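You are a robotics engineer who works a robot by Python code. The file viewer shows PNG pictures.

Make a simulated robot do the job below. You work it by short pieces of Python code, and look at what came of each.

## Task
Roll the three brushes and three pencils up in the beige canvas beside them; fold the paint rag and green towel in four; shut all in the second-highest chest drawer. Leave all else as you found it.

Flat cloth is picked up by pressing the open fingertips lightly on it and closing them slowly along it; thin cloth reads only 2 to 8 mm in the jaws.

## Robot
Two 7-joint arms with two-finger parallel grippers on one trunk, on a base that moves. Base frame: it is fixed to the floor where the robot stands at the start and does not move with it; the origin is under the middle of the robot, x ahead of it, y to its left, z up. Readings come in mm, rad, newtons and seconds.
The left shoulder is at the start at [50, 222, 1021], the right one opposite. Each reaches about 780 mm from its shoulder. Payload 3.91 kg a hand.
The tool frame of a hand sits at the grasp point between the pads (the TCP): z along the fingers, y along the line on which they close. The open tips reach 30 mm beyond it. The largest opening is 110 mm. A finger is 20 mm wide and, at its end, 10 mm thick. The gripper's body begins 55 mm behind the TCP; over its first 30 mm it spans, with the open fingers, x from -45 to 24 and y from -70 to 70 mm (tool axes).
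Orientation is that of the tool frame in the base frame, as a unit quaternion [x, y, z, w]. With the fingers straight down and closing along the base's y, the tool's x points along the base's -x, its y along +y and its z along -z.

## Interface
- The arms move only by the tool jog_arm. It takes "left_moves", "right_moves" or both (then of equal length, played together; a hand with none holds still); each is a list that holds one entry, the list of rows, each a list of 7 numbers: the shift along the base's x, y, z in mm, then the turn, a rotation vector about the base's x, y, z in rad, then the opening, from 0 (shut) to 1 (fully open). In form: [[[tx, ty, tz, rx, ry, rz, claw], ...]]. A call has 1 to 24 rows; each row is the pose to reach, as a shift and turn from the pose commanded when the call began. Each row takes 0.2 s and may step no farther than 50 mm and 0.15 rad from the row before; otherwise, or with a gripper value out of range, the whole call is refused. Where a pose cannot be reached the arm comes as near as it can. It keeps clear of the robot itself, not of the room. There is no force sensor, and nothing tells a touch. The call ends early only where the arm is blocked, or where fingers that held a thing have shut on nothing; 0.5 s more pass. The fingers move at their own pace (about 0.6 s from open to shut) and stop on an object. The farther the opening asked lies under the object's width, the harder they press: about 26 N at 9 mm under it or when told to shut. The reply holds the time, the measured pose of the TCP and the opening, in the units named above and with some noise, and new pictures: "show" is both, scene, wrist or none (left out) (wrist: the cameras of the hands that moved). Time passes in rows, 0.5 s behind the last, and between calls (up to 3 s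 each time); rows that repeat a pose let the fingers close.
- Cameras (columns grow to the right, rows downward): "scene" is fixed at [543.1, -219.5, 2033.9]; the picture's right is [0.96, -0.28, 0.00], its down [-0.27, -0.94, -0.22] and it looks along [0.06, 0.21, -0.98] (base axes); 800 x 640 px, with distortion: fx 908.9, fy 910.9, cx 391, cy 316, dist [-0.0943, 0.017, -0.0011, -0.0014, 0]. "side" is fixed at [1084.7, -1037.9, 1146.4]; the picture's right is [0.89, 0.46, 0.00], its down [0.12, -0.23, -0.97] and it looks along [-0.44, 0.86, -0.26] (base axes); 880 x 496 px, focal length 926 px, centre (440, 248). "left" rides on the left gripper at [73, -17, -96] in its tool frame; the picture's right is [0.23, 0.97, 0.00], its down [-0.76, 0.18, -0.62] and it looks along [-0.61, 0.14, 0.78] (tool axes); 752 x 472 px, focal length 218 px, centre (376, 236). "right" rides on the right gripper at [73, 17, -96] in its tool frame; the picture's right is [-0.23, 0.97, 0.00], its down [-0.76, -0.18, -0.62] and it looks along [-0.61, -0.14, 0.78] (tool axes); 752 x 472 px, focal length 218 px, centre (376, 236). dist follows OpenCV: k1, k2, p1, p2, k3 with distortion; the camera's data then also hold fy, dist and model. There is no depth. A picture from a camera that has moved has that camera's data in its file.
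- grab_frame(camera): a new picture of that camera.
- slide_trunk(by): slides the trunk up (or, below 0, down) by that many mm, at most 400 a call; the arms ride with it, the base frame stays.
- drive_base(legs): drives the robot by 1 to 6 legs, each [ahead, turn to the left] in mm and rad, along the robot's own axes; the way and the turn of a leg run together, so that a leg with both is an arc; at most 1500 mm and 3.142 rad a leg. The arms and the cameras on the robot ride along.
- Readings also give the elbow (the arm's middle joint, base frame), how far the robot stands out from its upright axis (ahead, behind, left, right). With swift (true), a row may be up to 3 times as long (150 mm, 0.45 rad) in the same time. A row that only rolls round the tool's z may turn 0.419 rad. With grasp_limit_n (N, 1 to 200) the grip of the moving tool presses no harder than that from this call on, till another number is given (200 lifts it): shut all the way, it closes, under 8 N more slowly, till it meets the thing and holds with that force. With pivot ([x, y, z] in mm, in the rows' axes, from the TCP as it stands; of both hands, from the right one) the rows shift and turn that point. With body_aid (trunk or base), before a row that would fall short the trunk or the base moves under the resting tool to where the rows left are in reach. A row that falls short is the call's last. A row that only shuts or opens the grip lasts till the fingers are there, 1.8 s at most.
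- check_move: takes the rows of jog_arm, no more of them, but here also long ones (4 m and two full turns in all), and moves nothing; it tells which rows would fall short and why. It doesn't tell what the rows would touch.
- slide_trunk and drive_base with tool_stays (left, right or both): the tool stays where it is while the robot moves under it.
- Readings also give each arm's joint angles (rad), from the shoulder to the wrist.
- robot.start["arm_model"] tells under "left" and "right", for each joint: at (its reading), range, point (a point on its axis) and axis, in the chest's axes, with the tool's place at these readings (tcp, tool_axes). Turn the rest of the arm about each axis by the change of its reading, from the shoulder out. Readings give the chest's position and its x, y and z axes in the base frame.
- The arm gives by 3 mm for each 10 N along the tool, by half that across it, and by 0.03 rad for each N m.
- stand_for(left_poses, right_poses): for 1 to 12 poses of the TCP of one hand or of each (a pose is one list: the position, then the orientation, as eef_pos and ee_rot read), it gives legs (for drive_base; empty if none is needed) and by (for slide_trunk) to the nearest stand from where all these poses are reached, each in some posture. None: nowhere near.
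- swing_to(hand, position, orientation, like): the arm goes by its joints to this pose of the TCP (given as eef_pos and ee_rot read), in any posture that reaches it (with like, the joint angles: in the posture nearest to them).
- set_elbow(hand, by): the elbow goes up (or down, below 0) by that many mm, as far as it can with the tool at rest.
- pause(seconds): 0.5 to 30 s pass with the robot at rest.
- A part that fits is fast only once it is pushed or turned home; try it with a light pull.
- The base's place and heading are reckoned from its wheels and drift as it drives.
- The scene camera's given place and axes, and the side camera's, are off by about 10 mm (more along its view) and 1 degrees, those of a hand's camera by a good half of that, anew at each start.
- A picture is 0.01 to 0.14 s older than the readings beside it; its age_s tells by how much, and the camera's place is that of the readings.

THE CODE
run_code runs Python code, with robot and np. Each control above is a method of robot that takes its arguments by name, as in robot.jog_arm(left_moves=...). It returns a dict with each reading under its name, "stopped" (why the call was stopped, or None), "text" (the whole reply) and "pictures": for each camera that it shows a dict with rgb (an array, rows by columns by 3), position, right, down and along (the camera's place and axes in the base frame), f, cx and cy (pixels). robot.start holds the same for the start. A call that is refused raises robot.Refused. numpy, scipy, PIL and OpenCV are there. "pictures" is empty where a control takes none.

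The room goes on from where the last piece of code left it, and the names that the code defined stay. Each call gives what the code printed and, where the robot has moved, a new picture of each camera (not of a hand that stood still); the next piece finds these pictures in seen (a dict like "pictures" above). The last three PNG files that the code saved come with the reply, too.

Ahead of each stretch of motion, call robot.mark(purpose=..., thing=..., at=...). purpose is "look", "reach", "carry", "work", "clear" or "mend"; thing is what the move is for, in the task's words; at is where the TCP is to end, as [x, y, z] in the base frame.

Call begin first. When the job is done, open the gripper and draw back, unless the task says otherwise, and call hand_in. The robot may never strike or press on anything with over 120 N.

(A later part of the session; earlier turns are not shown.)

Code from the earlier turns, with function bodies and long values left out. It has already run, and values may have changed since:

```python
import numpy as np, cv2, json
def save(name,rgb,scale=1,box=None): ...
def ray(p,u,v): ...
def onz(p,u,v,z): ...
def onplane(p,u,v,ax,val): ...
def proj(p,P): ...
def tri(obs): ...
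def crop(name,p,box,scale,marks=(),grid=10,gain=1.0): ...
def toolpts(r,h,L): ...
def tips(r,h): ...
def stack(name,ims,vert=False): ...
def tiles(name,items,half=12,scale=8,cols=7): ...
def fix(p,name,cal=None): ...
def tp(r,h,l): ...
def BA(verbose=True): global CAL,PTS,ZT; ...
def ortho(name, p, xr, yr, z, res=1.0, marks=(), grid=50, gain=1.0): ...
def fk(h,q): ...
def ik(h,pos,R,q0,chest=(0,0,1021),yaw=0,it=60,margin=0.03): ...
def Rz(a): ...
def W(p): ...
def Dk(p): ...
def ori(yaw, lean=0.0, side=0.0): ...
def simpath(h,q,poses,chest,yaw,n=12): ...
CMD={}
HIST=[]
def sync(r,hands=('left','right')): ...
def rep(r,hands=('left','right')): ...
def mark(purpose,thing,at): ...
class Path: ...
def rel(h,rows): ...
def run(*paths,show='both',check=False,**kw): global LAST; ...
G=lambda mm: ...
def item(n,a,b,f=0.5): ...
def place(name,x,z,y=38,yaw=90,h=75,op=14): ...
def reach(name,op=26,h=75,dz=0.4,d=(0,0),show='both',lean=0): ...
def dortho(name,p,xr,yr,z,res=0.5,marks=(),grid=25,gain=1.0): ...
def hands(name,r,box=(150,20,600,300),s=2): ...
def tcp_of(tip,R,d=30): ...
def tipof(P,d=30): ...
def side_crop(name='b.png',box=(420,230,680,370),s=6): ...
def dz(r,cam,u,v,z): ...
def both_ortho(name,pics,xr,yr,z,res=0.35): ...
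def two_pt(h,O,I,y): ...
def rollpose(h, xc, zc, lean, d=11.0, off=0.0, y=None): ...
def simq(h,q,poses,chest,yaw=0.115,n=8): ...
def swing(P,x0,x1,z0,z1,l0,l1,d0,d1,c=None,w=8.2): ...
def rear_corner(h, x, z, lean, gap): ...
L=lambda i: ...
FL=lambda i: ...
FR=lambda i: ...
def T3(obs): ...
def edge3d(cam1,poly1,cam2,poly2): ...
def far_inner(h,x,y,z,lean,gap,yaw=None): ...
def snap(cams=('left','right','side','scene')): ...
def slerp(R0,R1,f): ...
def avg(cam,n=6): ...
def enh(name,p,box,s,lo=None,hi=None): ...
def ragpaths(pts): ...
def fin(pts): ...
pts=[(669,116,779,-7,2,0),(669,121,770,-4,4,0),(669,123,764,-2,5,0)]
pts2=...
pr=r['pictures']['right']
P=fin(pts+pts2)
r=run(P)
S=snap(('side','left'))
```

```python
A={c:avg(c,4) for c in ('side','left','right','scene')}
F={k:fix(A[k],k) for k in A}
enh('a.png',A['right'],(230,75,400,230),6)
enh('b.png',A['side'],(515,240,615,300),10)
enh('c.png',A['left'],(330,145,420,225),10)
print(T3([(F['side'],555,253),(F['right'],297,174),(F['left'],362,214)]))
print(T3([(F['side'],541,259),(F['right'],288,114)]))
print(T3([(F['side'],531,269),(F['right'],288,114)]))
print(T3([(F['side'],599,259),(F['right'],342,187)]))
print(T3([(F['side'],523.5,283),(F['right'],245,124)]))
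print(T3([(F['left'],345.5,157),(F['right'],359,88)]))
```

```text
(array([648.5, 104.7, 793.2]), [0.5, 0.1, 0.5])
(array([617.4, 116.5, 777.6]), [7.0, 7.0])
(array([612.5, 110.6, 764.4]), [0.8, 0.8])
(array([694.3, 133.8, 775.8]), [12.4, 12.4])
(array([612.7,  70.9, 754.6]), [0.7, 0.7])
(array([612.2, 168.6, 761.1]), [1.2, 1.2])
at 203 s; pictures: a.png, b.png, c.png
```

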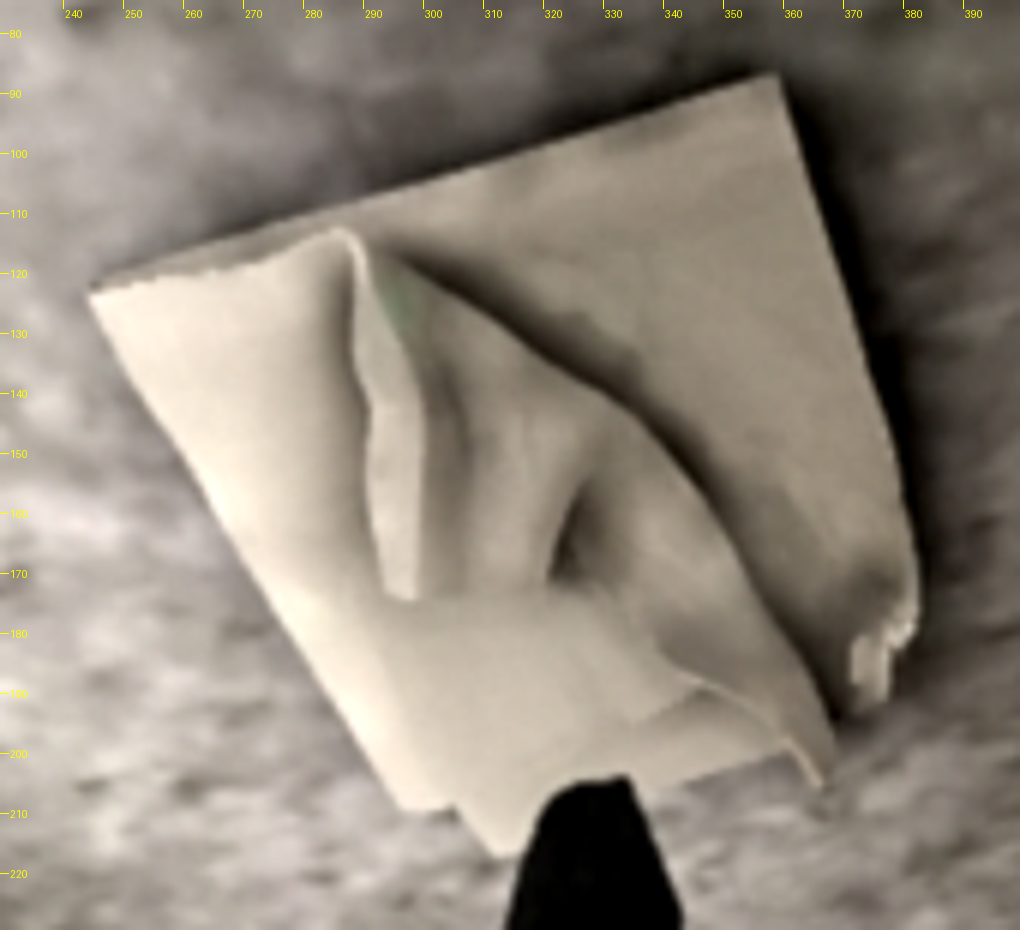

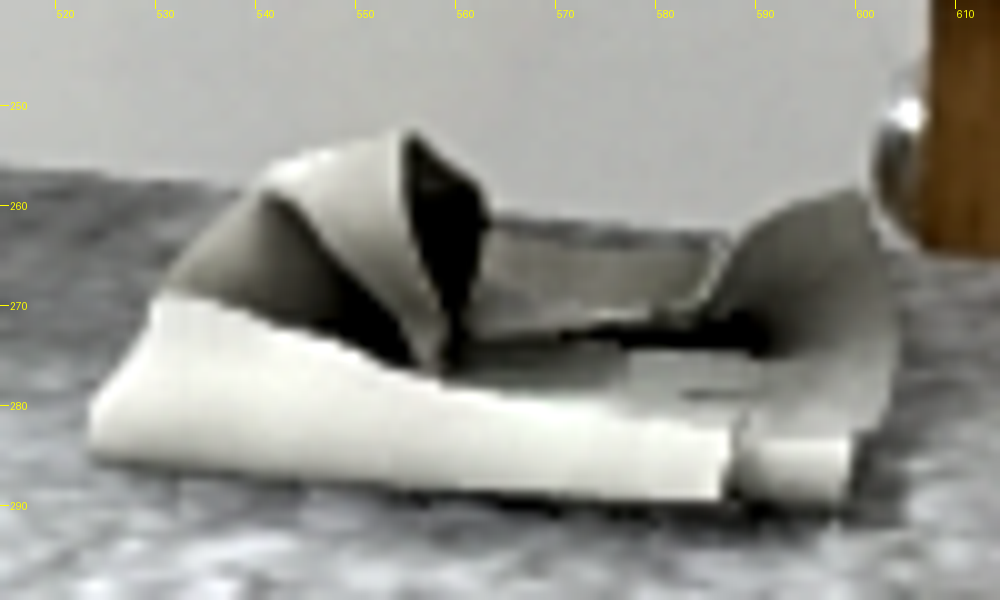

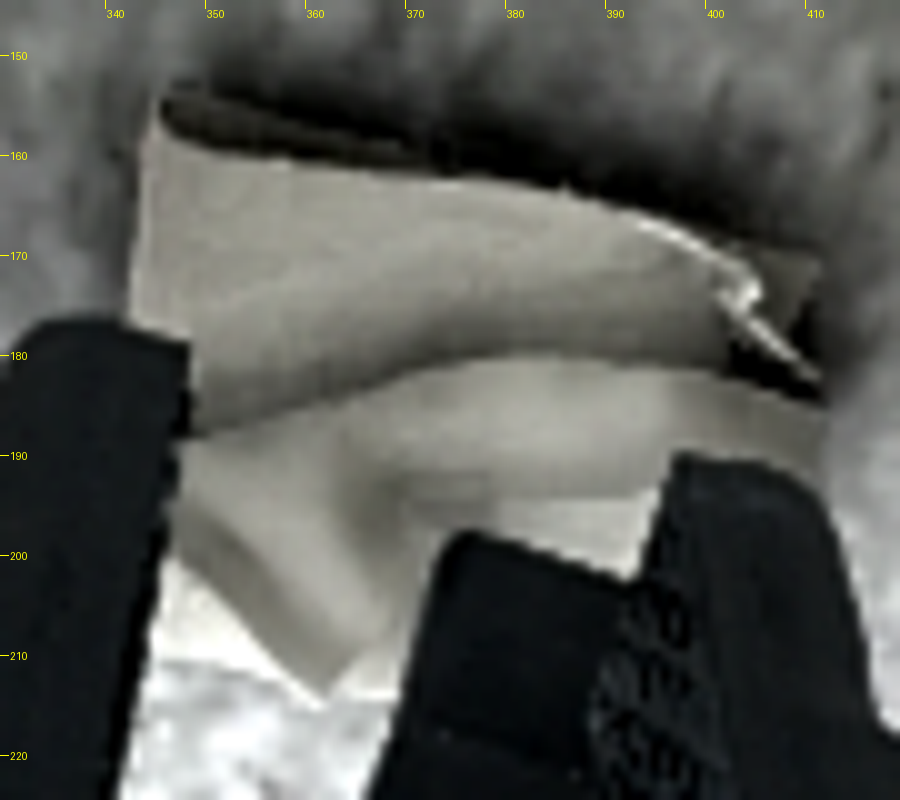

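```python
q=dict(F['right']); a=q['rgb'].astype(float); q['rgb']=np.clip((a-110)/(205-110)*255,0,255).astype(np.uint8)
dortho('a.png',q,(595,735),(45,190),762,res=0.16)
print(T3([(F['side'],562,262),(F['right'],321,171)]))
print(T3([(F['side'],562,271),(F['right'],324,173)]))
print(T3([(F['side'],599,259),(F['right'],335,195)]))
print(T3([(F['side'],599,259),(F['right'],350,190)]))
print(T3([(F['side'],557,276),(F['right'],293,172)]))
from scipy.spatial.transform import Rotation as Rot
Rt=ori(25)*Rot.from_rotvec([-0.26,0,0]); print(Rt.as_matrix().round(2))
print(ori(0).as_matrix().round(2))
```

```text
(array([656.9, 119.2, 777.6]), [1.8, 1.8])
(array([661.2, 117.2, 766.3]), [5.4, 5.4])
(array([697.4, 124.7, 779. ]), [11.0, 11.0])
(array([696.3, 139.5, 775.6]), [9.2, 9.2])
(array([657. ,  90.8, 764.4]), [1.8, 1.8])
[[-0.8 -0.5 -0.1]
 [-0.5  0.8  0.2]
 [ 0.   0.3 -1. ]]
[[-1.  -0.1  0. ]
 [-0.1  1.   0. ]
 [-0.   0.  -1. ]]
at 203 s; pictures: a.png
```

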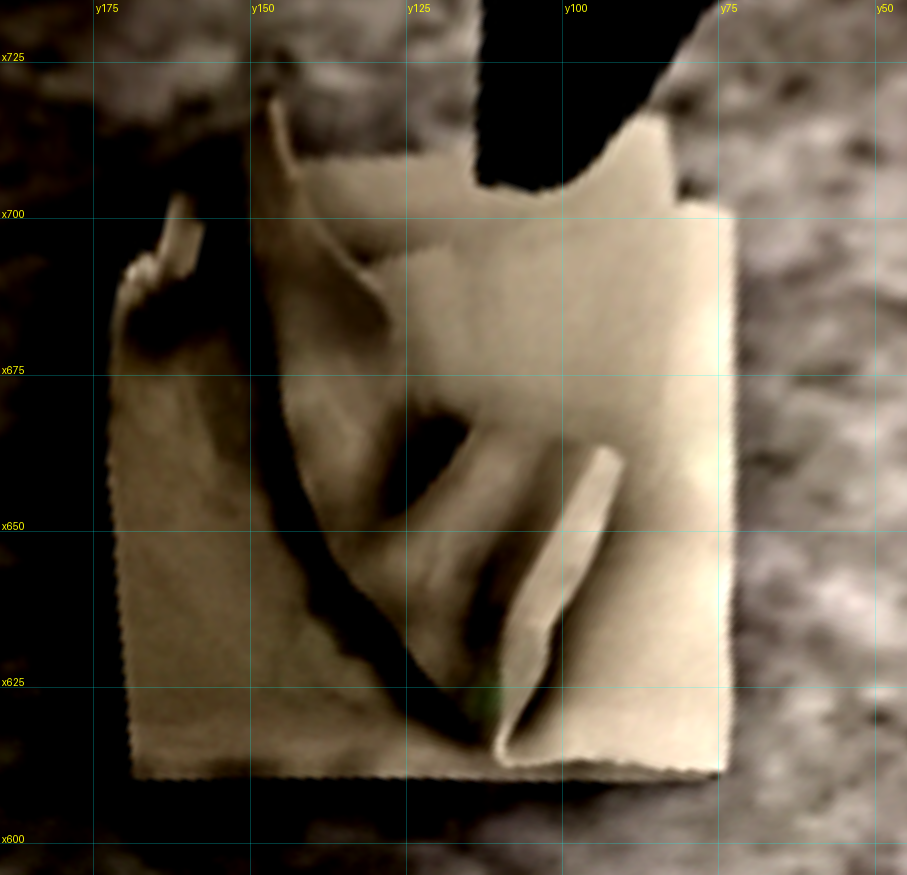

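```python
def spread_pose(Apt,yaw,tilt,g):
    R=ori(yaw)*Rot.from_rotvec([-np.radians(tilt),0,0])
    off=R.apply([0,-(g/2+10),30])
    return Dk(W(np.array(Apt,float))-off),R
Apt=np.array([668,74,752.4])
P=Path('right')
p,R=spread_pose(Apt+[0,0,52],20,14,2); P.to(p,R,G(2),n=4)
p,R=spread_pose(Apt+[0,0,14],20,14,2); P.to(p,R,G(2),n=2)
p,R=spread_pose(Apt+[0,0,3],20,14,2); P.to(p,R,G(2),n=1)
p,R=spread_pose(Apt,20,14,2); P.to(p,R,G(2),n=1)
for g,t in [(13,12),(22,10),(31,8.3),(40,7),(49,5.8),(58,4.6),(66,3.6),(72,2.6),(72,1.2)]:
    p,R=spread_pose(Apt,20,t,g); P.to(p,R,G(g),n=1)
P.hold(1)
P.by([0,0,10],n=1).by([-4,0,60],n=2)
mark('work','paint rag',W(p))
run(P,check=True)
```

```text
check 21 rows: every row is in reach
at 203 s; pictures: scene, side
```

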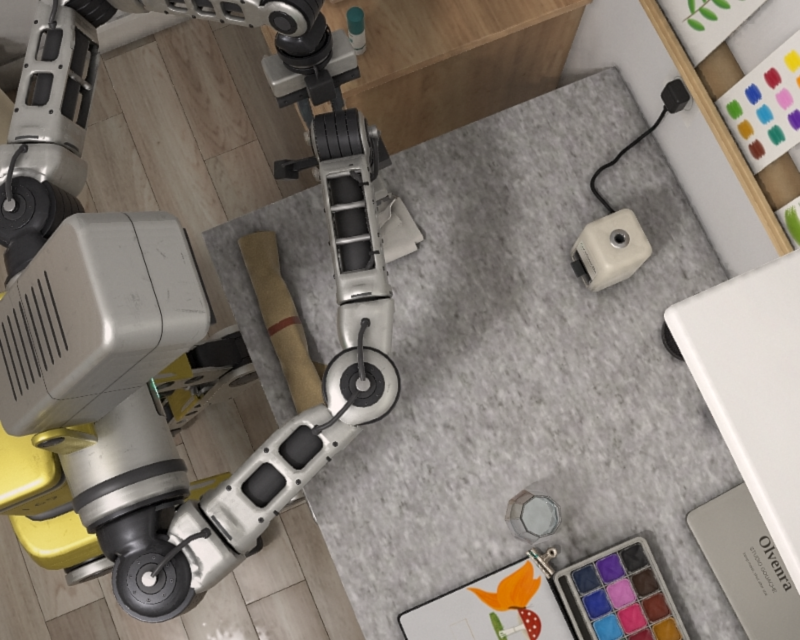

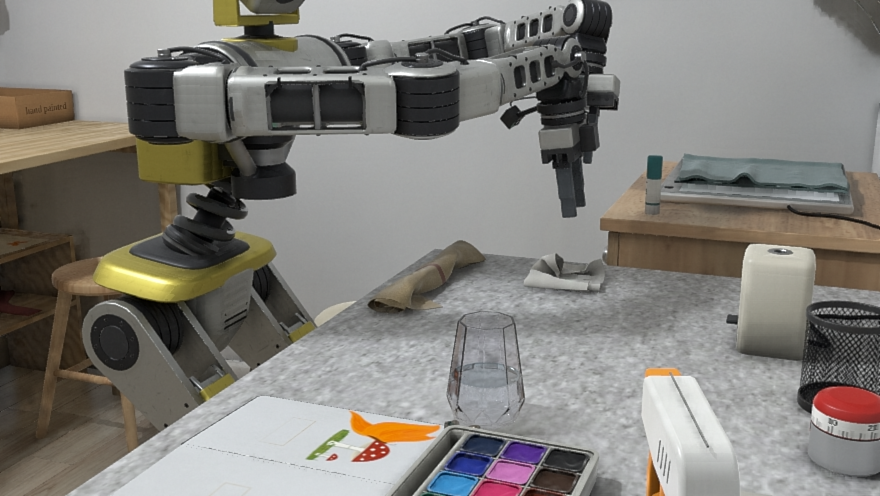

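```python
r=run(P)
S=snap(('side','left')); enh('a.png',S['side'],(505,235,625,305),8)
enh('b.png',r['pictures']['right'],(230,20,530,260),3.5)
enh('c.png',S['left'],(320,135,430,235),8)
```

```text
right desk [648.7 115.5 853.3] err [ 0.4 -1.1 -0.1] rot err 0.005 gap 72.4 q [1.52, -0.2, -1.44, 1.1, 1.47, -1.66, 0.93]
t 207.8 stopped None chest [213.0, 12.3, 1028.8]
at 208 s; pictures: scene, right, side, a.png, b.png, c.png
```

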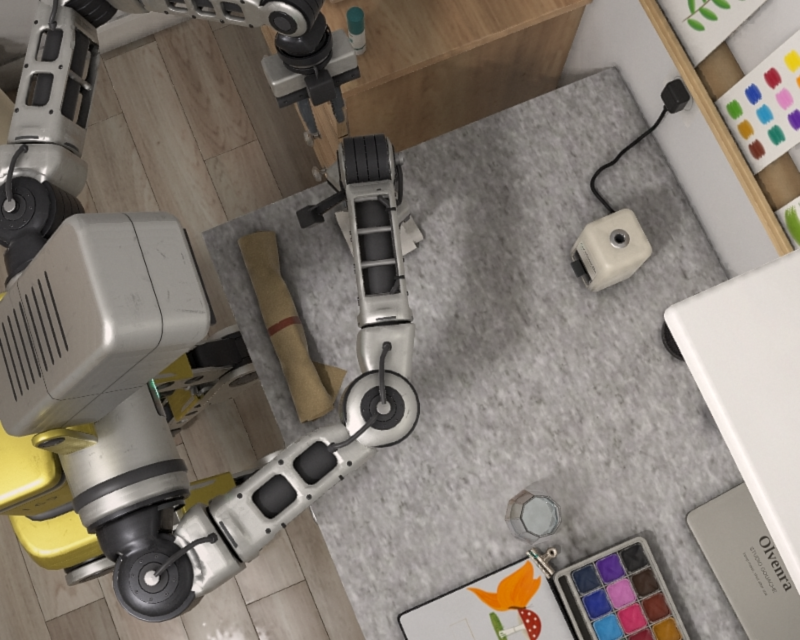

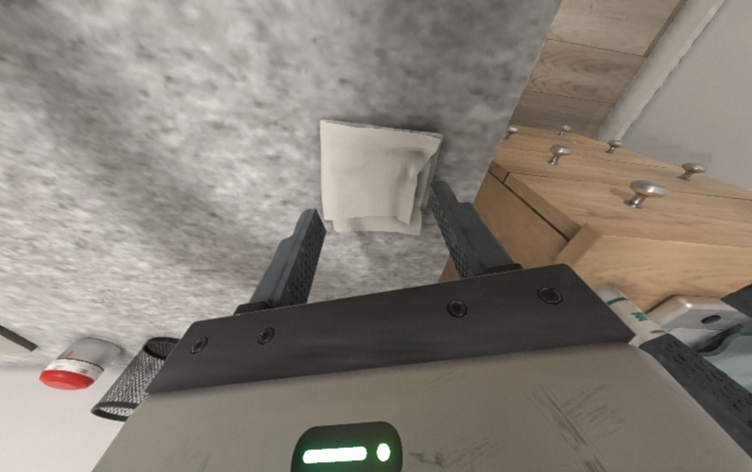

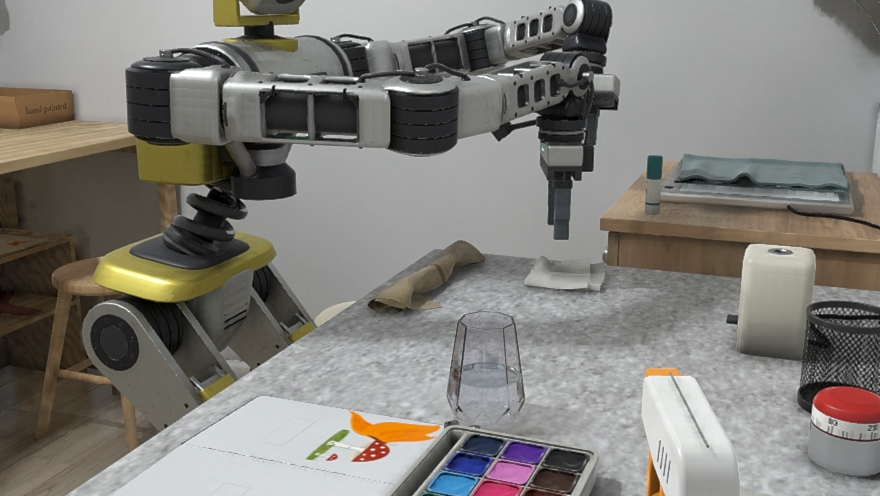

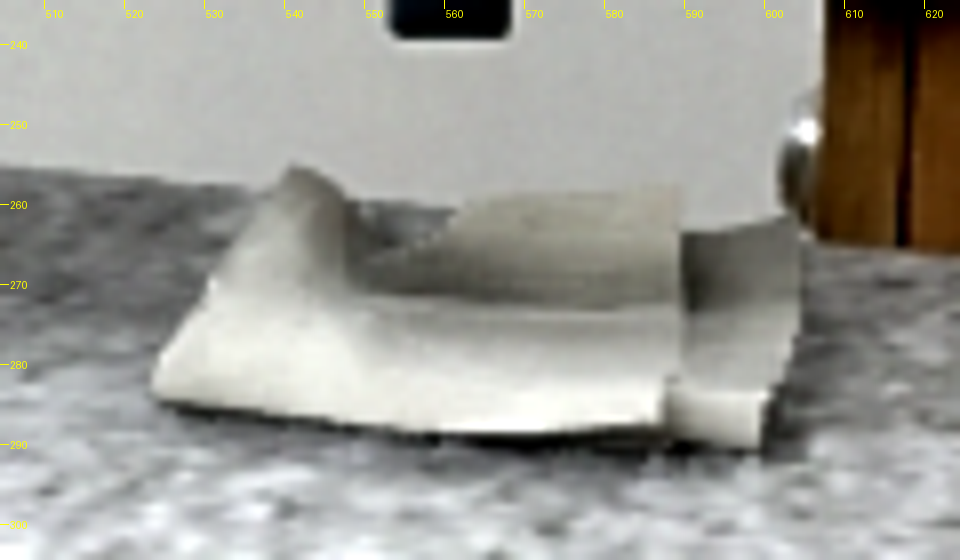

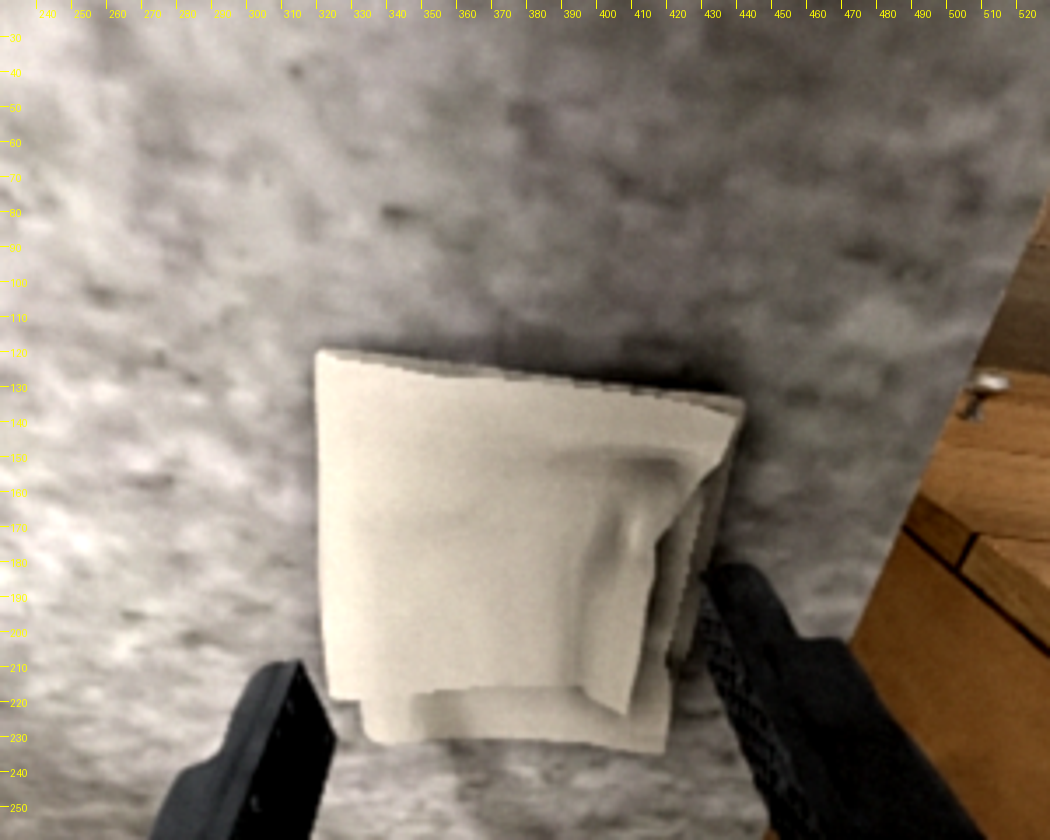

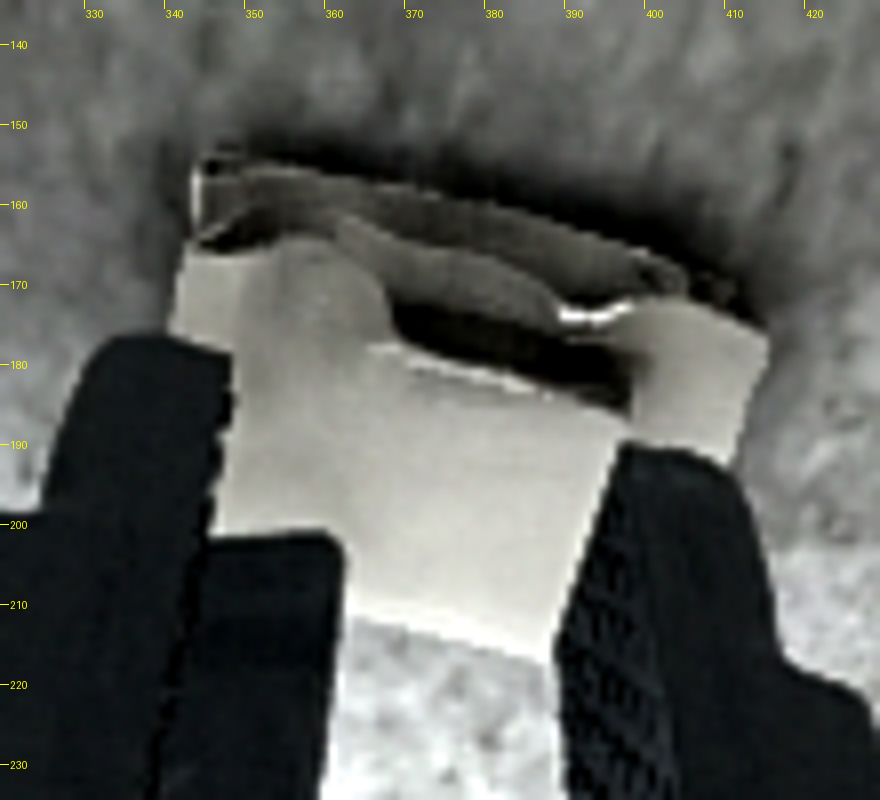

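```python
A={c:avg(c,3) for c in ('side','left','right','scene')}
F={k:fix(A[k],k) for k in A}
crop('a.png',A['right'],(480,0,752,260),4)
crop('b.png',A['scene'],(0,0,400,240),3)
save('c.png',A['left']['rgb'],2)
print(r['text'])
RAGPIC=F['right']
```

```text
clock: 207.8
left_eef_pos: [606.0, 323.6, 930.3]
left_ee_rot: [0.659, 0.74, -0.085, 0.098]
left_finger_gap: 28.4
left_joint angles: [1.742, 1.112, -1.506, 1.799, 1.892, -1.593, -0.846]
left_elbow: [354.1, 512.0, 1056.0]
right_eef_pos: [630.6, 191.1, 853.3]
right_ee_rot: [-0.233, 0.973, 0.008, -0.002]
right_finger_gap: 72.4
right_joint angles: [1.515, -0.202, -1.436, 1.096, 1.466, -1.66, 0.934]
right_elbow: [564.0, -91.0, 1016.0]
right joints allow a turn about the tool's z of: [2.094, -3.84]
trunk travel left (down, up): [-271.0, 211.0]
robot x, y, heading: [215.9, 10.6, 0.115]
stands out: [480.0, 290.0, 540.0, 290.0]
chest position: [213.0, 12.3, 1028.8]
chest axes: [[0.9934, 0.1145, -0.0001], [-0.1145, 0.9934, 0.0], [0.0001, 0.0, 1.0]]
at 208 s; pictures: a.png, b.png, c.png
```

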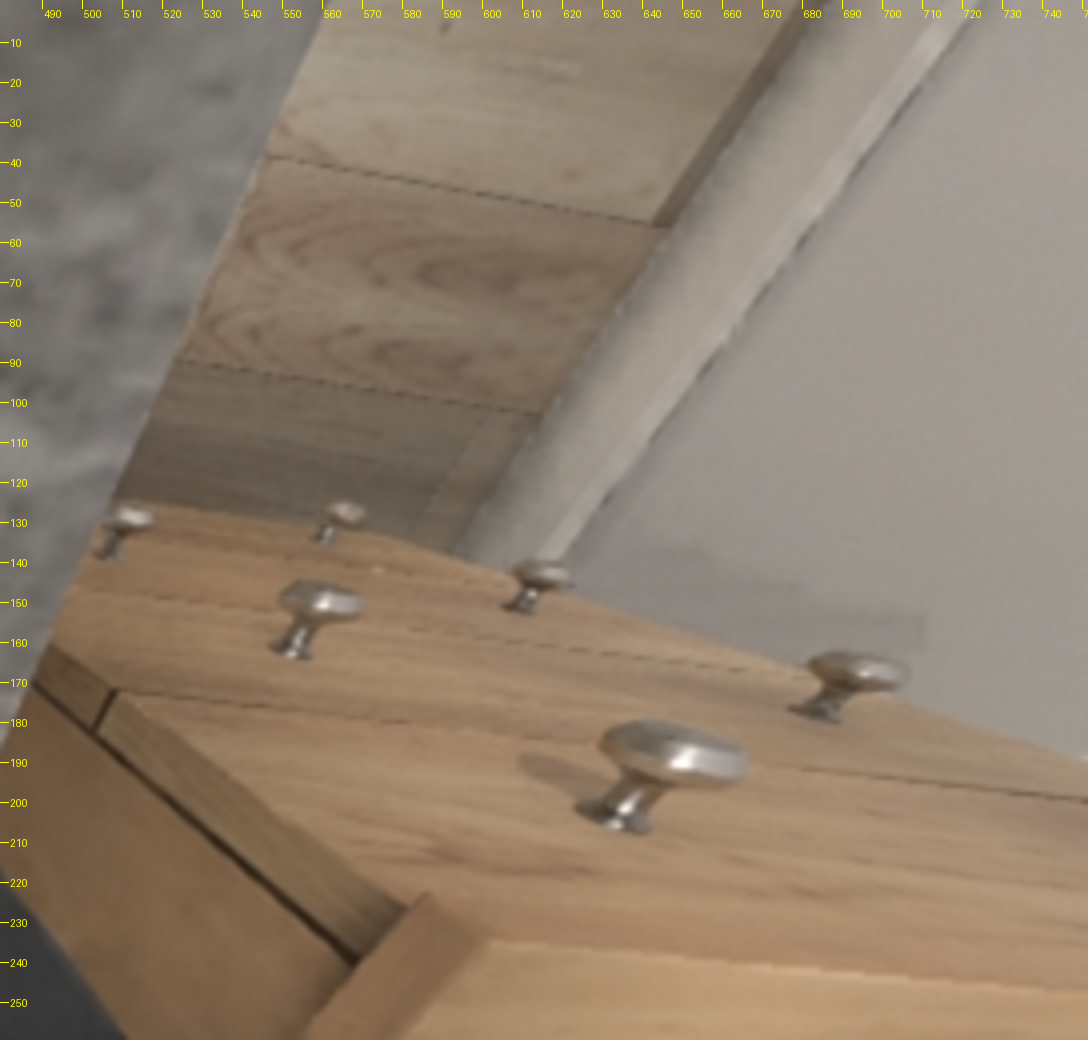

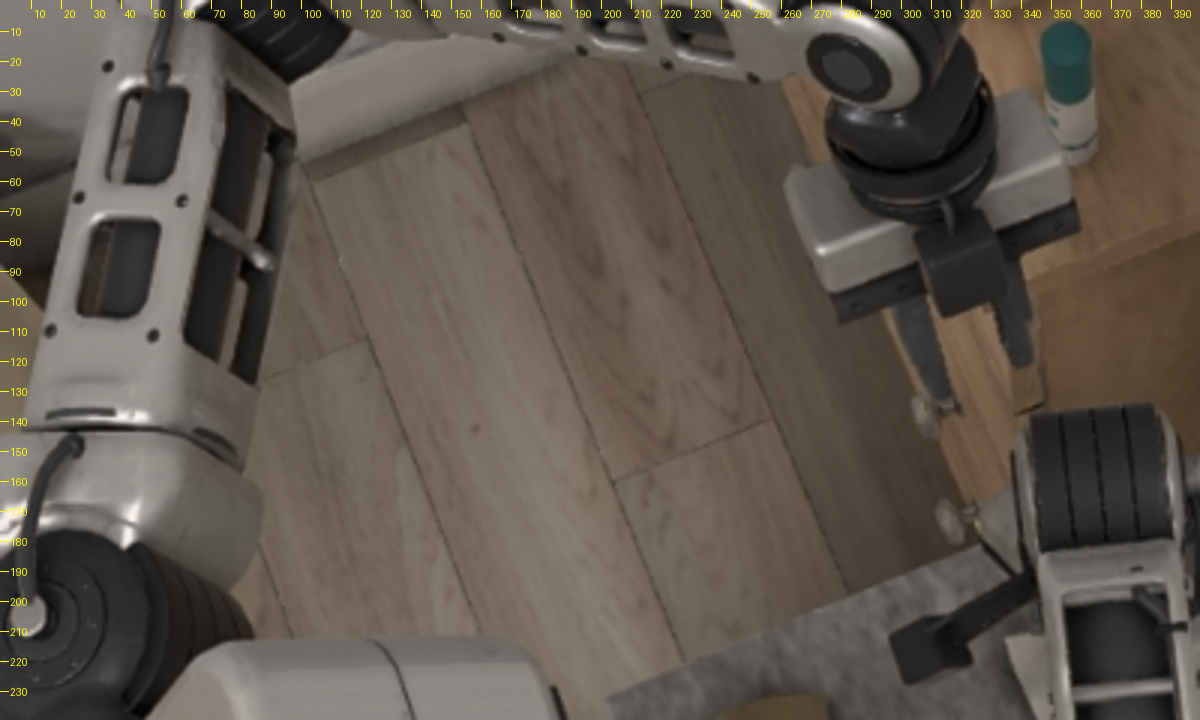

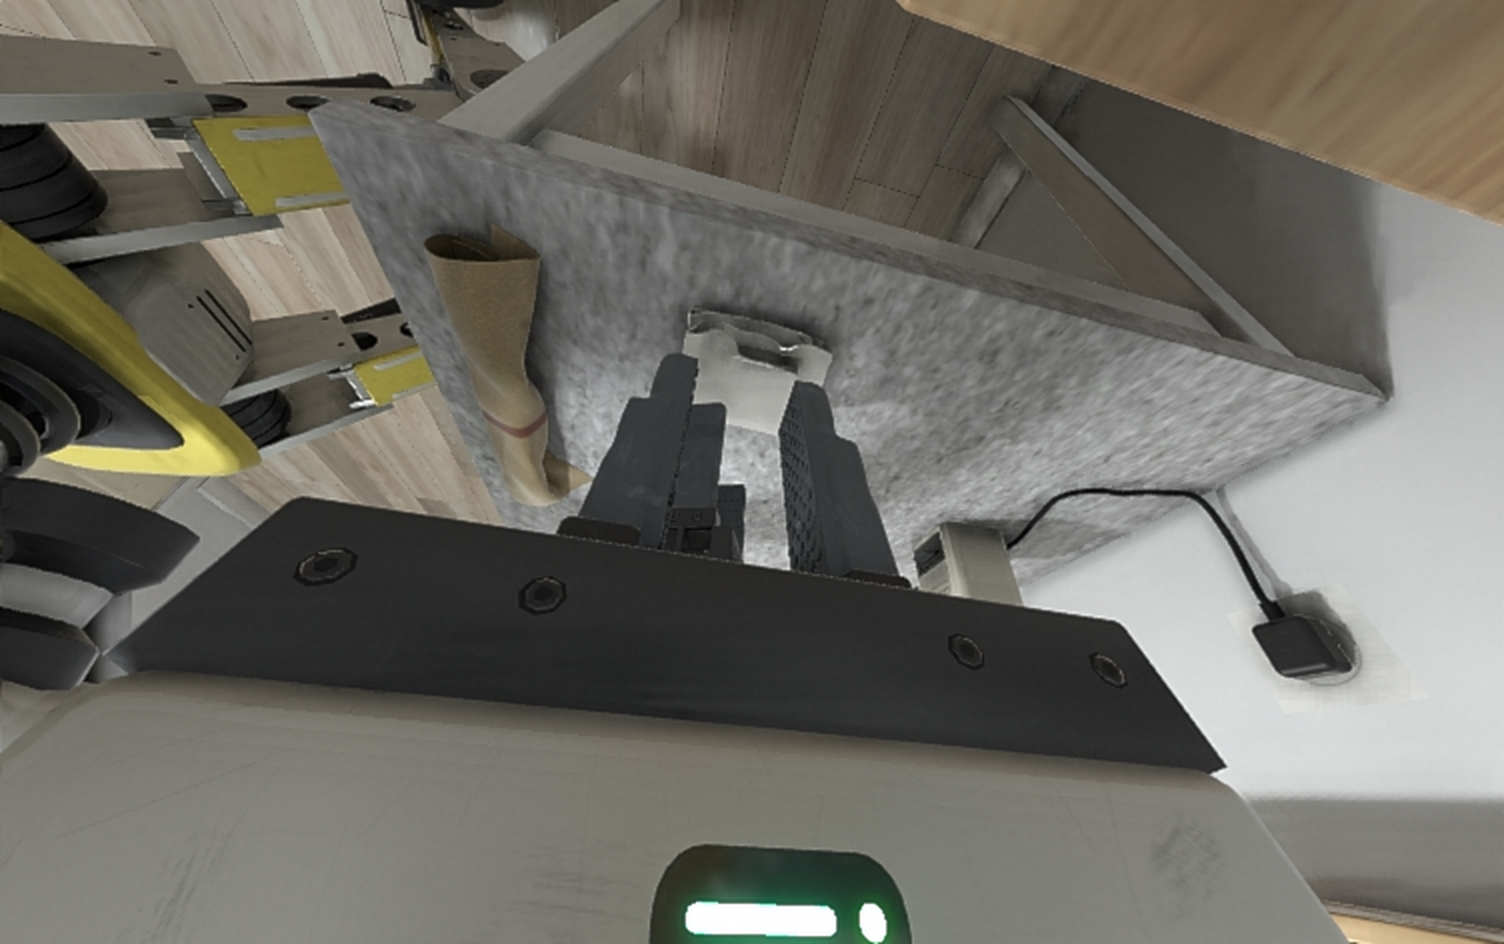

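```python
for uv in [(100,53),(153,33),(185,20)]: print('skirt scene',Dk(onz(F['scene'],*uv,0)))
for uv in [(648,56),(615,103),(594,137)]: print('skirt right',Dk(onz(F['right'],*uv,0)))
def onx(p,u,v,x):
    o,d=ray(p,u,v); o=Dk(o); d=Dk(d); t=(x-o[0])/d[0]; return o+t*d
def ony(p,u,v,y):
    o,d=ray(p,u,v); o=Dk(o); d=Dk(d); t=(y-o[1])/d[1]; return o+t*d
for n,uv in dict(k1=(648,188),k2=(560,150),k3=(512,129),f1=(693,167),f2=(615,143),f3=(566,127)).items(): print(n,onx(F['right'],*uv,655))
for n,uv in dict(k1=(633,203),k2=(553,162),f1=(683,177),f2=(609,151)).items(): print('base',n,onx(F['right'],*uv,680))
print({k:Dk(v) for k,v in PTS.items()})
print(len(HIST), type(HIST[0]), HIST[0].keys() if hasattr(HIST[0],'keys') else None)
```

```text
skirt scene [ 289.7 1054.4    0. ]
skirt scene [ 431.2 1052.1    0. ]
skirt scene [ 517.9 1053.5    0. ]
skirt right [ 427.8 1071.8    0. ]
skirt right [ 569.4 1068.    -0. ]
skirt right [ 692.1 1077.2    0. ]
k1 [655.  478.4 698.5]
k2 [655.  479.3 534.6]
k3 [655.  482.8 356.3]
f1 [655.  774.4 536.8]
f2 [655.  775.7 360.4]
f3 [655.  797.9 152.4]
base k1 [680.  487.5 691.8]
base k2 [680.  488.2 525.7]
base f1 [680.  800.1 521.3]
base f2 [680.  803.8 335.9]
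{'cNR': array([ 440.6, -106.2,  750.3]), 'cFR': array([ 724. , -114.3,  750.4]), 'cFL': array([726.3, 185.9, 750.7]), 'cNL': array([440.8, 193.3, 750.8]), 'sN': array([449.2,  36.6, 750.7]), 'sF': array([732.6,  31. , 750.9]), 'dc': array([416. , 221.4, 749.2]), 'rt': array([ 460.9, -112.7,  752.8]), 're': array([ 622.1, -175.4,  752.9]), 'gt': array([ 464.1, -229.1,  753.1]), 'ge': array([ 636.6, -229. ,  752.9]), 'bt': array([ 607.1, -267.5,  752.9]), 'be': array([ 449.7, -337.9,  753.1]), 'chc': array([668.2, 322.8, 798.5]), 'glue': array([741.2, 383.2, 895.6]), 'k1': array([653.4, 475.7, 693.8]), 'k2': array([654.6, 477.9, 524.7]), 'k3': array([653.7, 474. , 351. ]), 'rb0': array([ 729.1, -108. ,  751.6]), 'bb0': array([ 837.7, -199.8,  752. ]), 'kb0': array([ 884.2, -242.7,  751.7])}
58 <class 'dict'> dict_keys(['stopped', 'text', 'clock', 'left_eef_pos', 'left_ee_rot', 'left_finger_gap', 'left_joint angles', 'left_elbow', 'right_eef_pos', 'right_ee_rot', 'right_finger_gap', 'right_joint angles', 'right_elbow', "left joints allow a turn about the tool's z of", 'trunk travel left (down, up)', 'robot x, y, heading', 'stands out', 'chest position', 'chest axes', 'pictures'])
at 208 s; pictures: none, as the robot has not moved
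```

```python
tgt=W(np.array([50,900,250]))
c=[]
for i,h in enumerate(HIST):
    for k,p in h['pictures'].items():
        if k in('left','right'):
            q=fix(p,k); d=tgt-q['position']
            if np.dot(d,q['along'])>0:
                u,v=proj(q,tgt)[:2]
                if 20<u<730 and 10<v<250: c.append((i,k,int(u),int(v),Dk(q['position']).round().tolist()))
for x in c: print(x)
```

```text
(45, 'right', 488, 66, [614.0, -288.0, 915.0])
(47, 'right', 501, 29, [605.0, -109.0, 937.0])
(49, 'right', 534, 218, [572.0, -185.0, 1071.0])
(50, 'right', 515, 229, [567.0, -125.0, 926.0])
at 208 s; pictures: none, as the robot has not moved
```

```python
crop('a.png',HIST[45]['pictures']['right'],(400,0,752,240),3.5,grid=20)
crop('b.png',HIST[47]['pictures']['right'],(400,0,752,240),3.5,grid=20)
crop('c.png',HIST[49]['pictures']['right'],(440,60,752,330),4,grid=20)
```

```text
at 208 s; pictures: a.png, b.png, c.png
```

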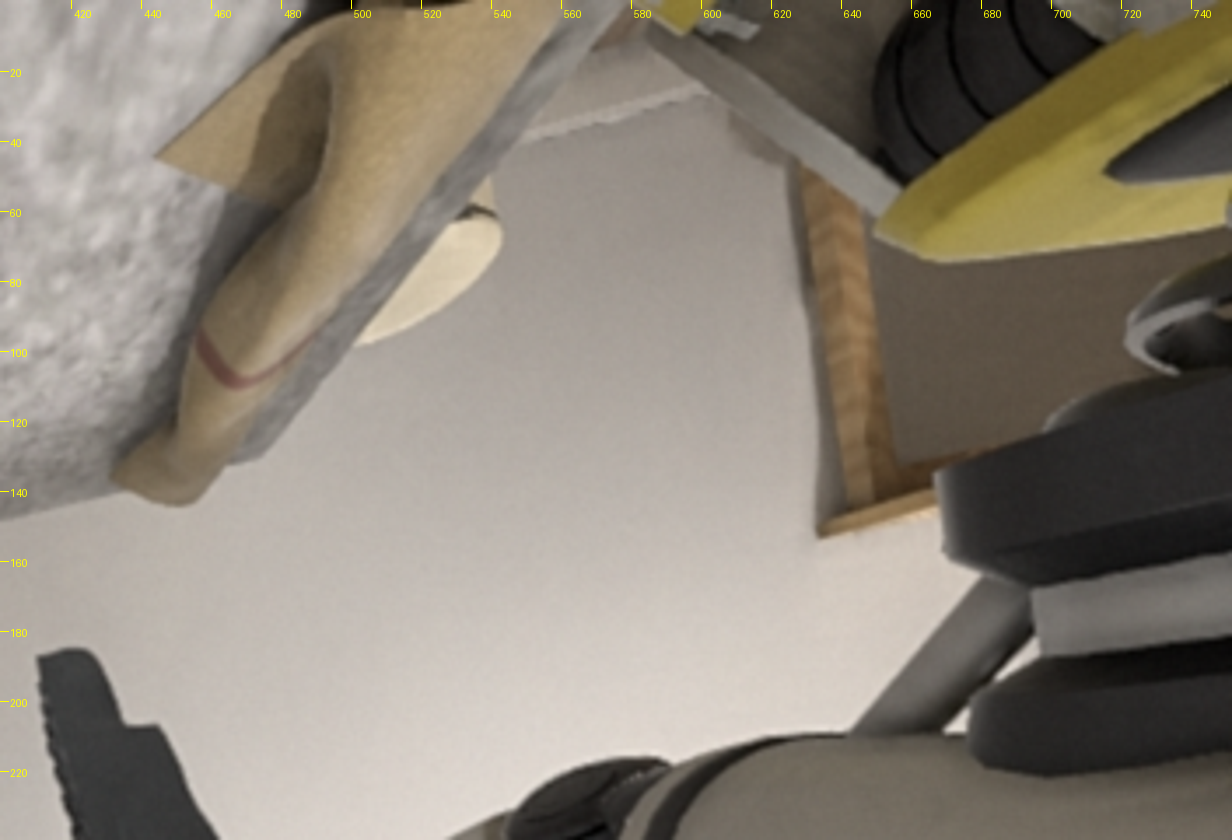

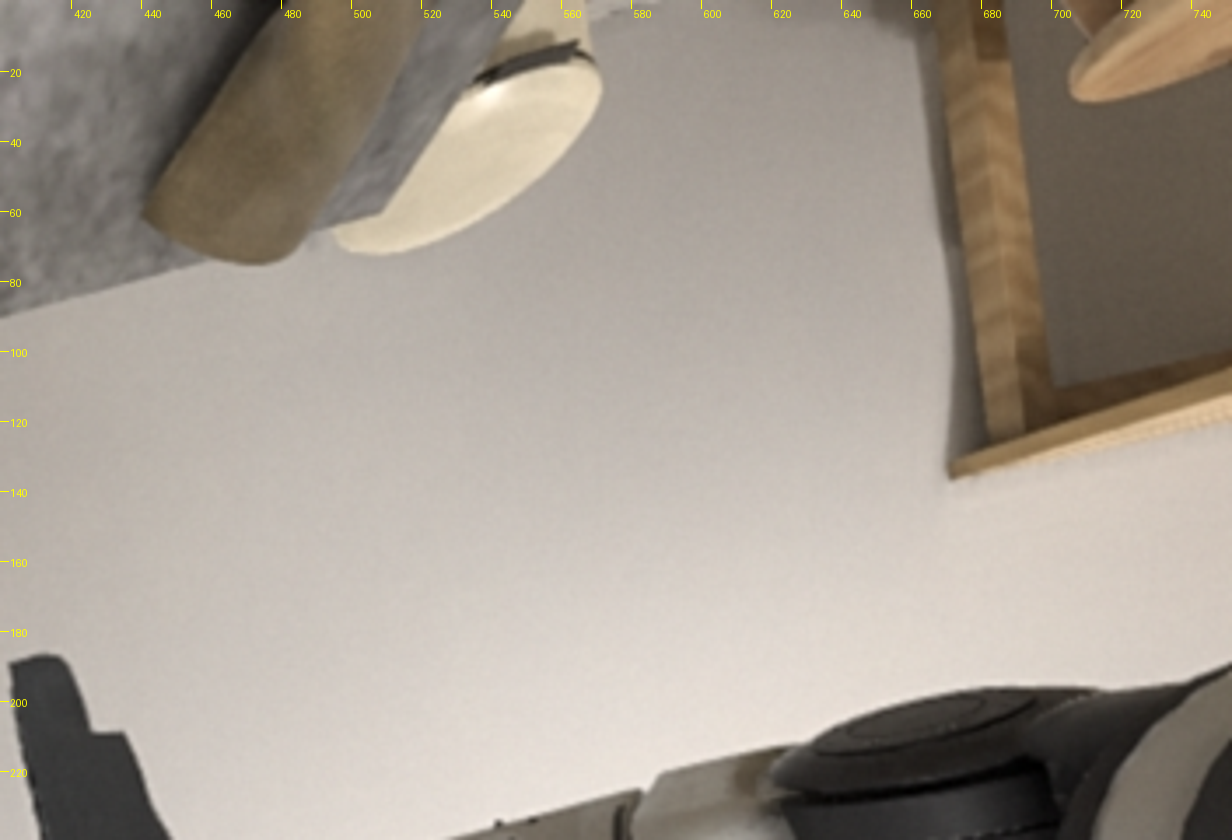

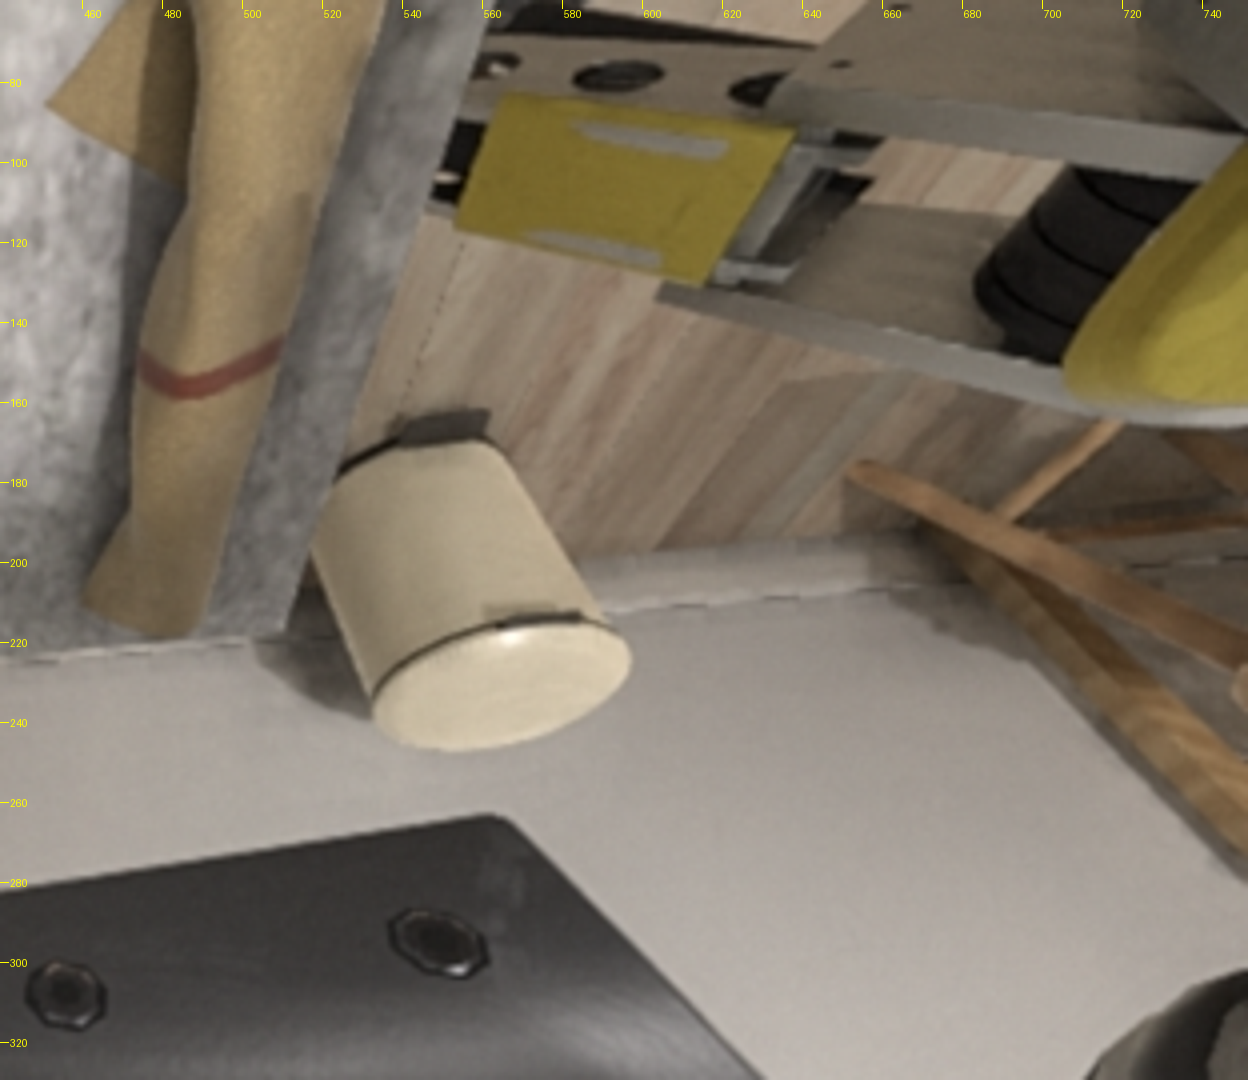

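```python
q=fix(HIST[49]['pictures']['right'],'right')
for n,uv,z in [('pedalL',(541,164),15),('pedalR',(561,162),15),('binfront',(546,171),0),('binL',(524,178),0),('binR',(563,171),0),('stool leg',(653,177),0),('bench leg',(672,193),0),('skirt',(590,199),0),('skirt',(650,193),0)]:
    print(n,Dk(onz(q,*uv,z)))
q2=fix(HIST[47]['pictures']['right'],'right'); q3=fix(HIST[45]['pictures']['right'],'right')
print('bench corner',T3([(q2,671,135),(q3,633,152)]), ony(q2,671,135,1065))
print('lid front',T3([(q,574,214.5),(q2,551,17)]))
for z in (300,350,400): print(z,[Dk(onz(q,*uv,z)).round() for uv in [(574,215),(533,237),(597,224),(558,247)]])
print('side bin', ray(F['side'],335,305), [Dk(onz(F['side'],345,303,z)).round() for z in (300,350,400)])
print('stool side',[Dk(onz(F['side'],*uv,0)).round() for uv in [(40,437),(131,450)]], [Dk(onz(F['side'],*uv,z)).round() for uv in [(52,275)] for z in (600,650,700)])
save('a.png',A['side']['rgb'],2)
print(HIST[0]['stands out'],robot.start['stands out'],robot.start['left_elbow'],robot.start['left_eef_pos'],robot.start['left_joint angles'])
save('b.png',robot.start['pictures']['side']['rgb'],2)
save('c.png',robot.start['pictures']['scene']['rgb'],1.5)
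```

```text
pedalL [ -1.3 731.6  15. ]
pedalR [-93.5 737.5  15. ]
binfront [-49.1 799.7   0. ]
binL [ 51.2 830.6   0. ]
binR [-134.7  816.6    0. ]
stool leg [-592.5  947.4    0. ]
bench leg [-762.4 1098.5    0. ]
skirt [-365.2 1077.6    0. ]
skirt [-653.  1078.6    0. ]
bench corner (array([-657.9, 1049. ,  800.3]), [2.6, 2.6]) [-676.2 1065.   800.9]
lid front (array([-43.9, 769.9, 344.7]), [1.0, 1.0])
300 [array([-83., 831., 300.]), array([  45., 1002.,  300.]), array([-214.,  922.,  300.]), array([-116., 1128.,  300.])]
350 [array([-41., 765., 350.]), array([ 79., 925., 350.]), array([-163.,  851.,  350.]), array([ -71., 1043.,  350.])]
400 [array([  2., 699., 400.]), array([113., 848., 400.]), array([-112.,  779.,  400.]), array([-26., 958., 400.])]
side bin (array([ 1080.3, -1021.3,  1140.2]), array([-0.5,  0.8, -0.3])) [array([-218., 1131.,  300.]), array([-148.,  996.,  350.]), array([-78., 860., 400.])]
stool side [array([-891.,  613.,    0.]), array([-609.,  639.,    0.])] [array([-448.,  274.,  600.]), array([-318.,  143.,  650.]), array([-188.,   12.,  700.])]
[480.0, 290.0, 540.0, 450.0] [510.0, 290.0, 460.0, 450.0] [293.0, 393.0, 1053.0] [466.1, 166.1, 905.6] [1.696, 0.675, -1.499, 1.651, 1.682, -1.712, 0.988]
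at 208 s; pictures: a.png, b.png, c.png
```

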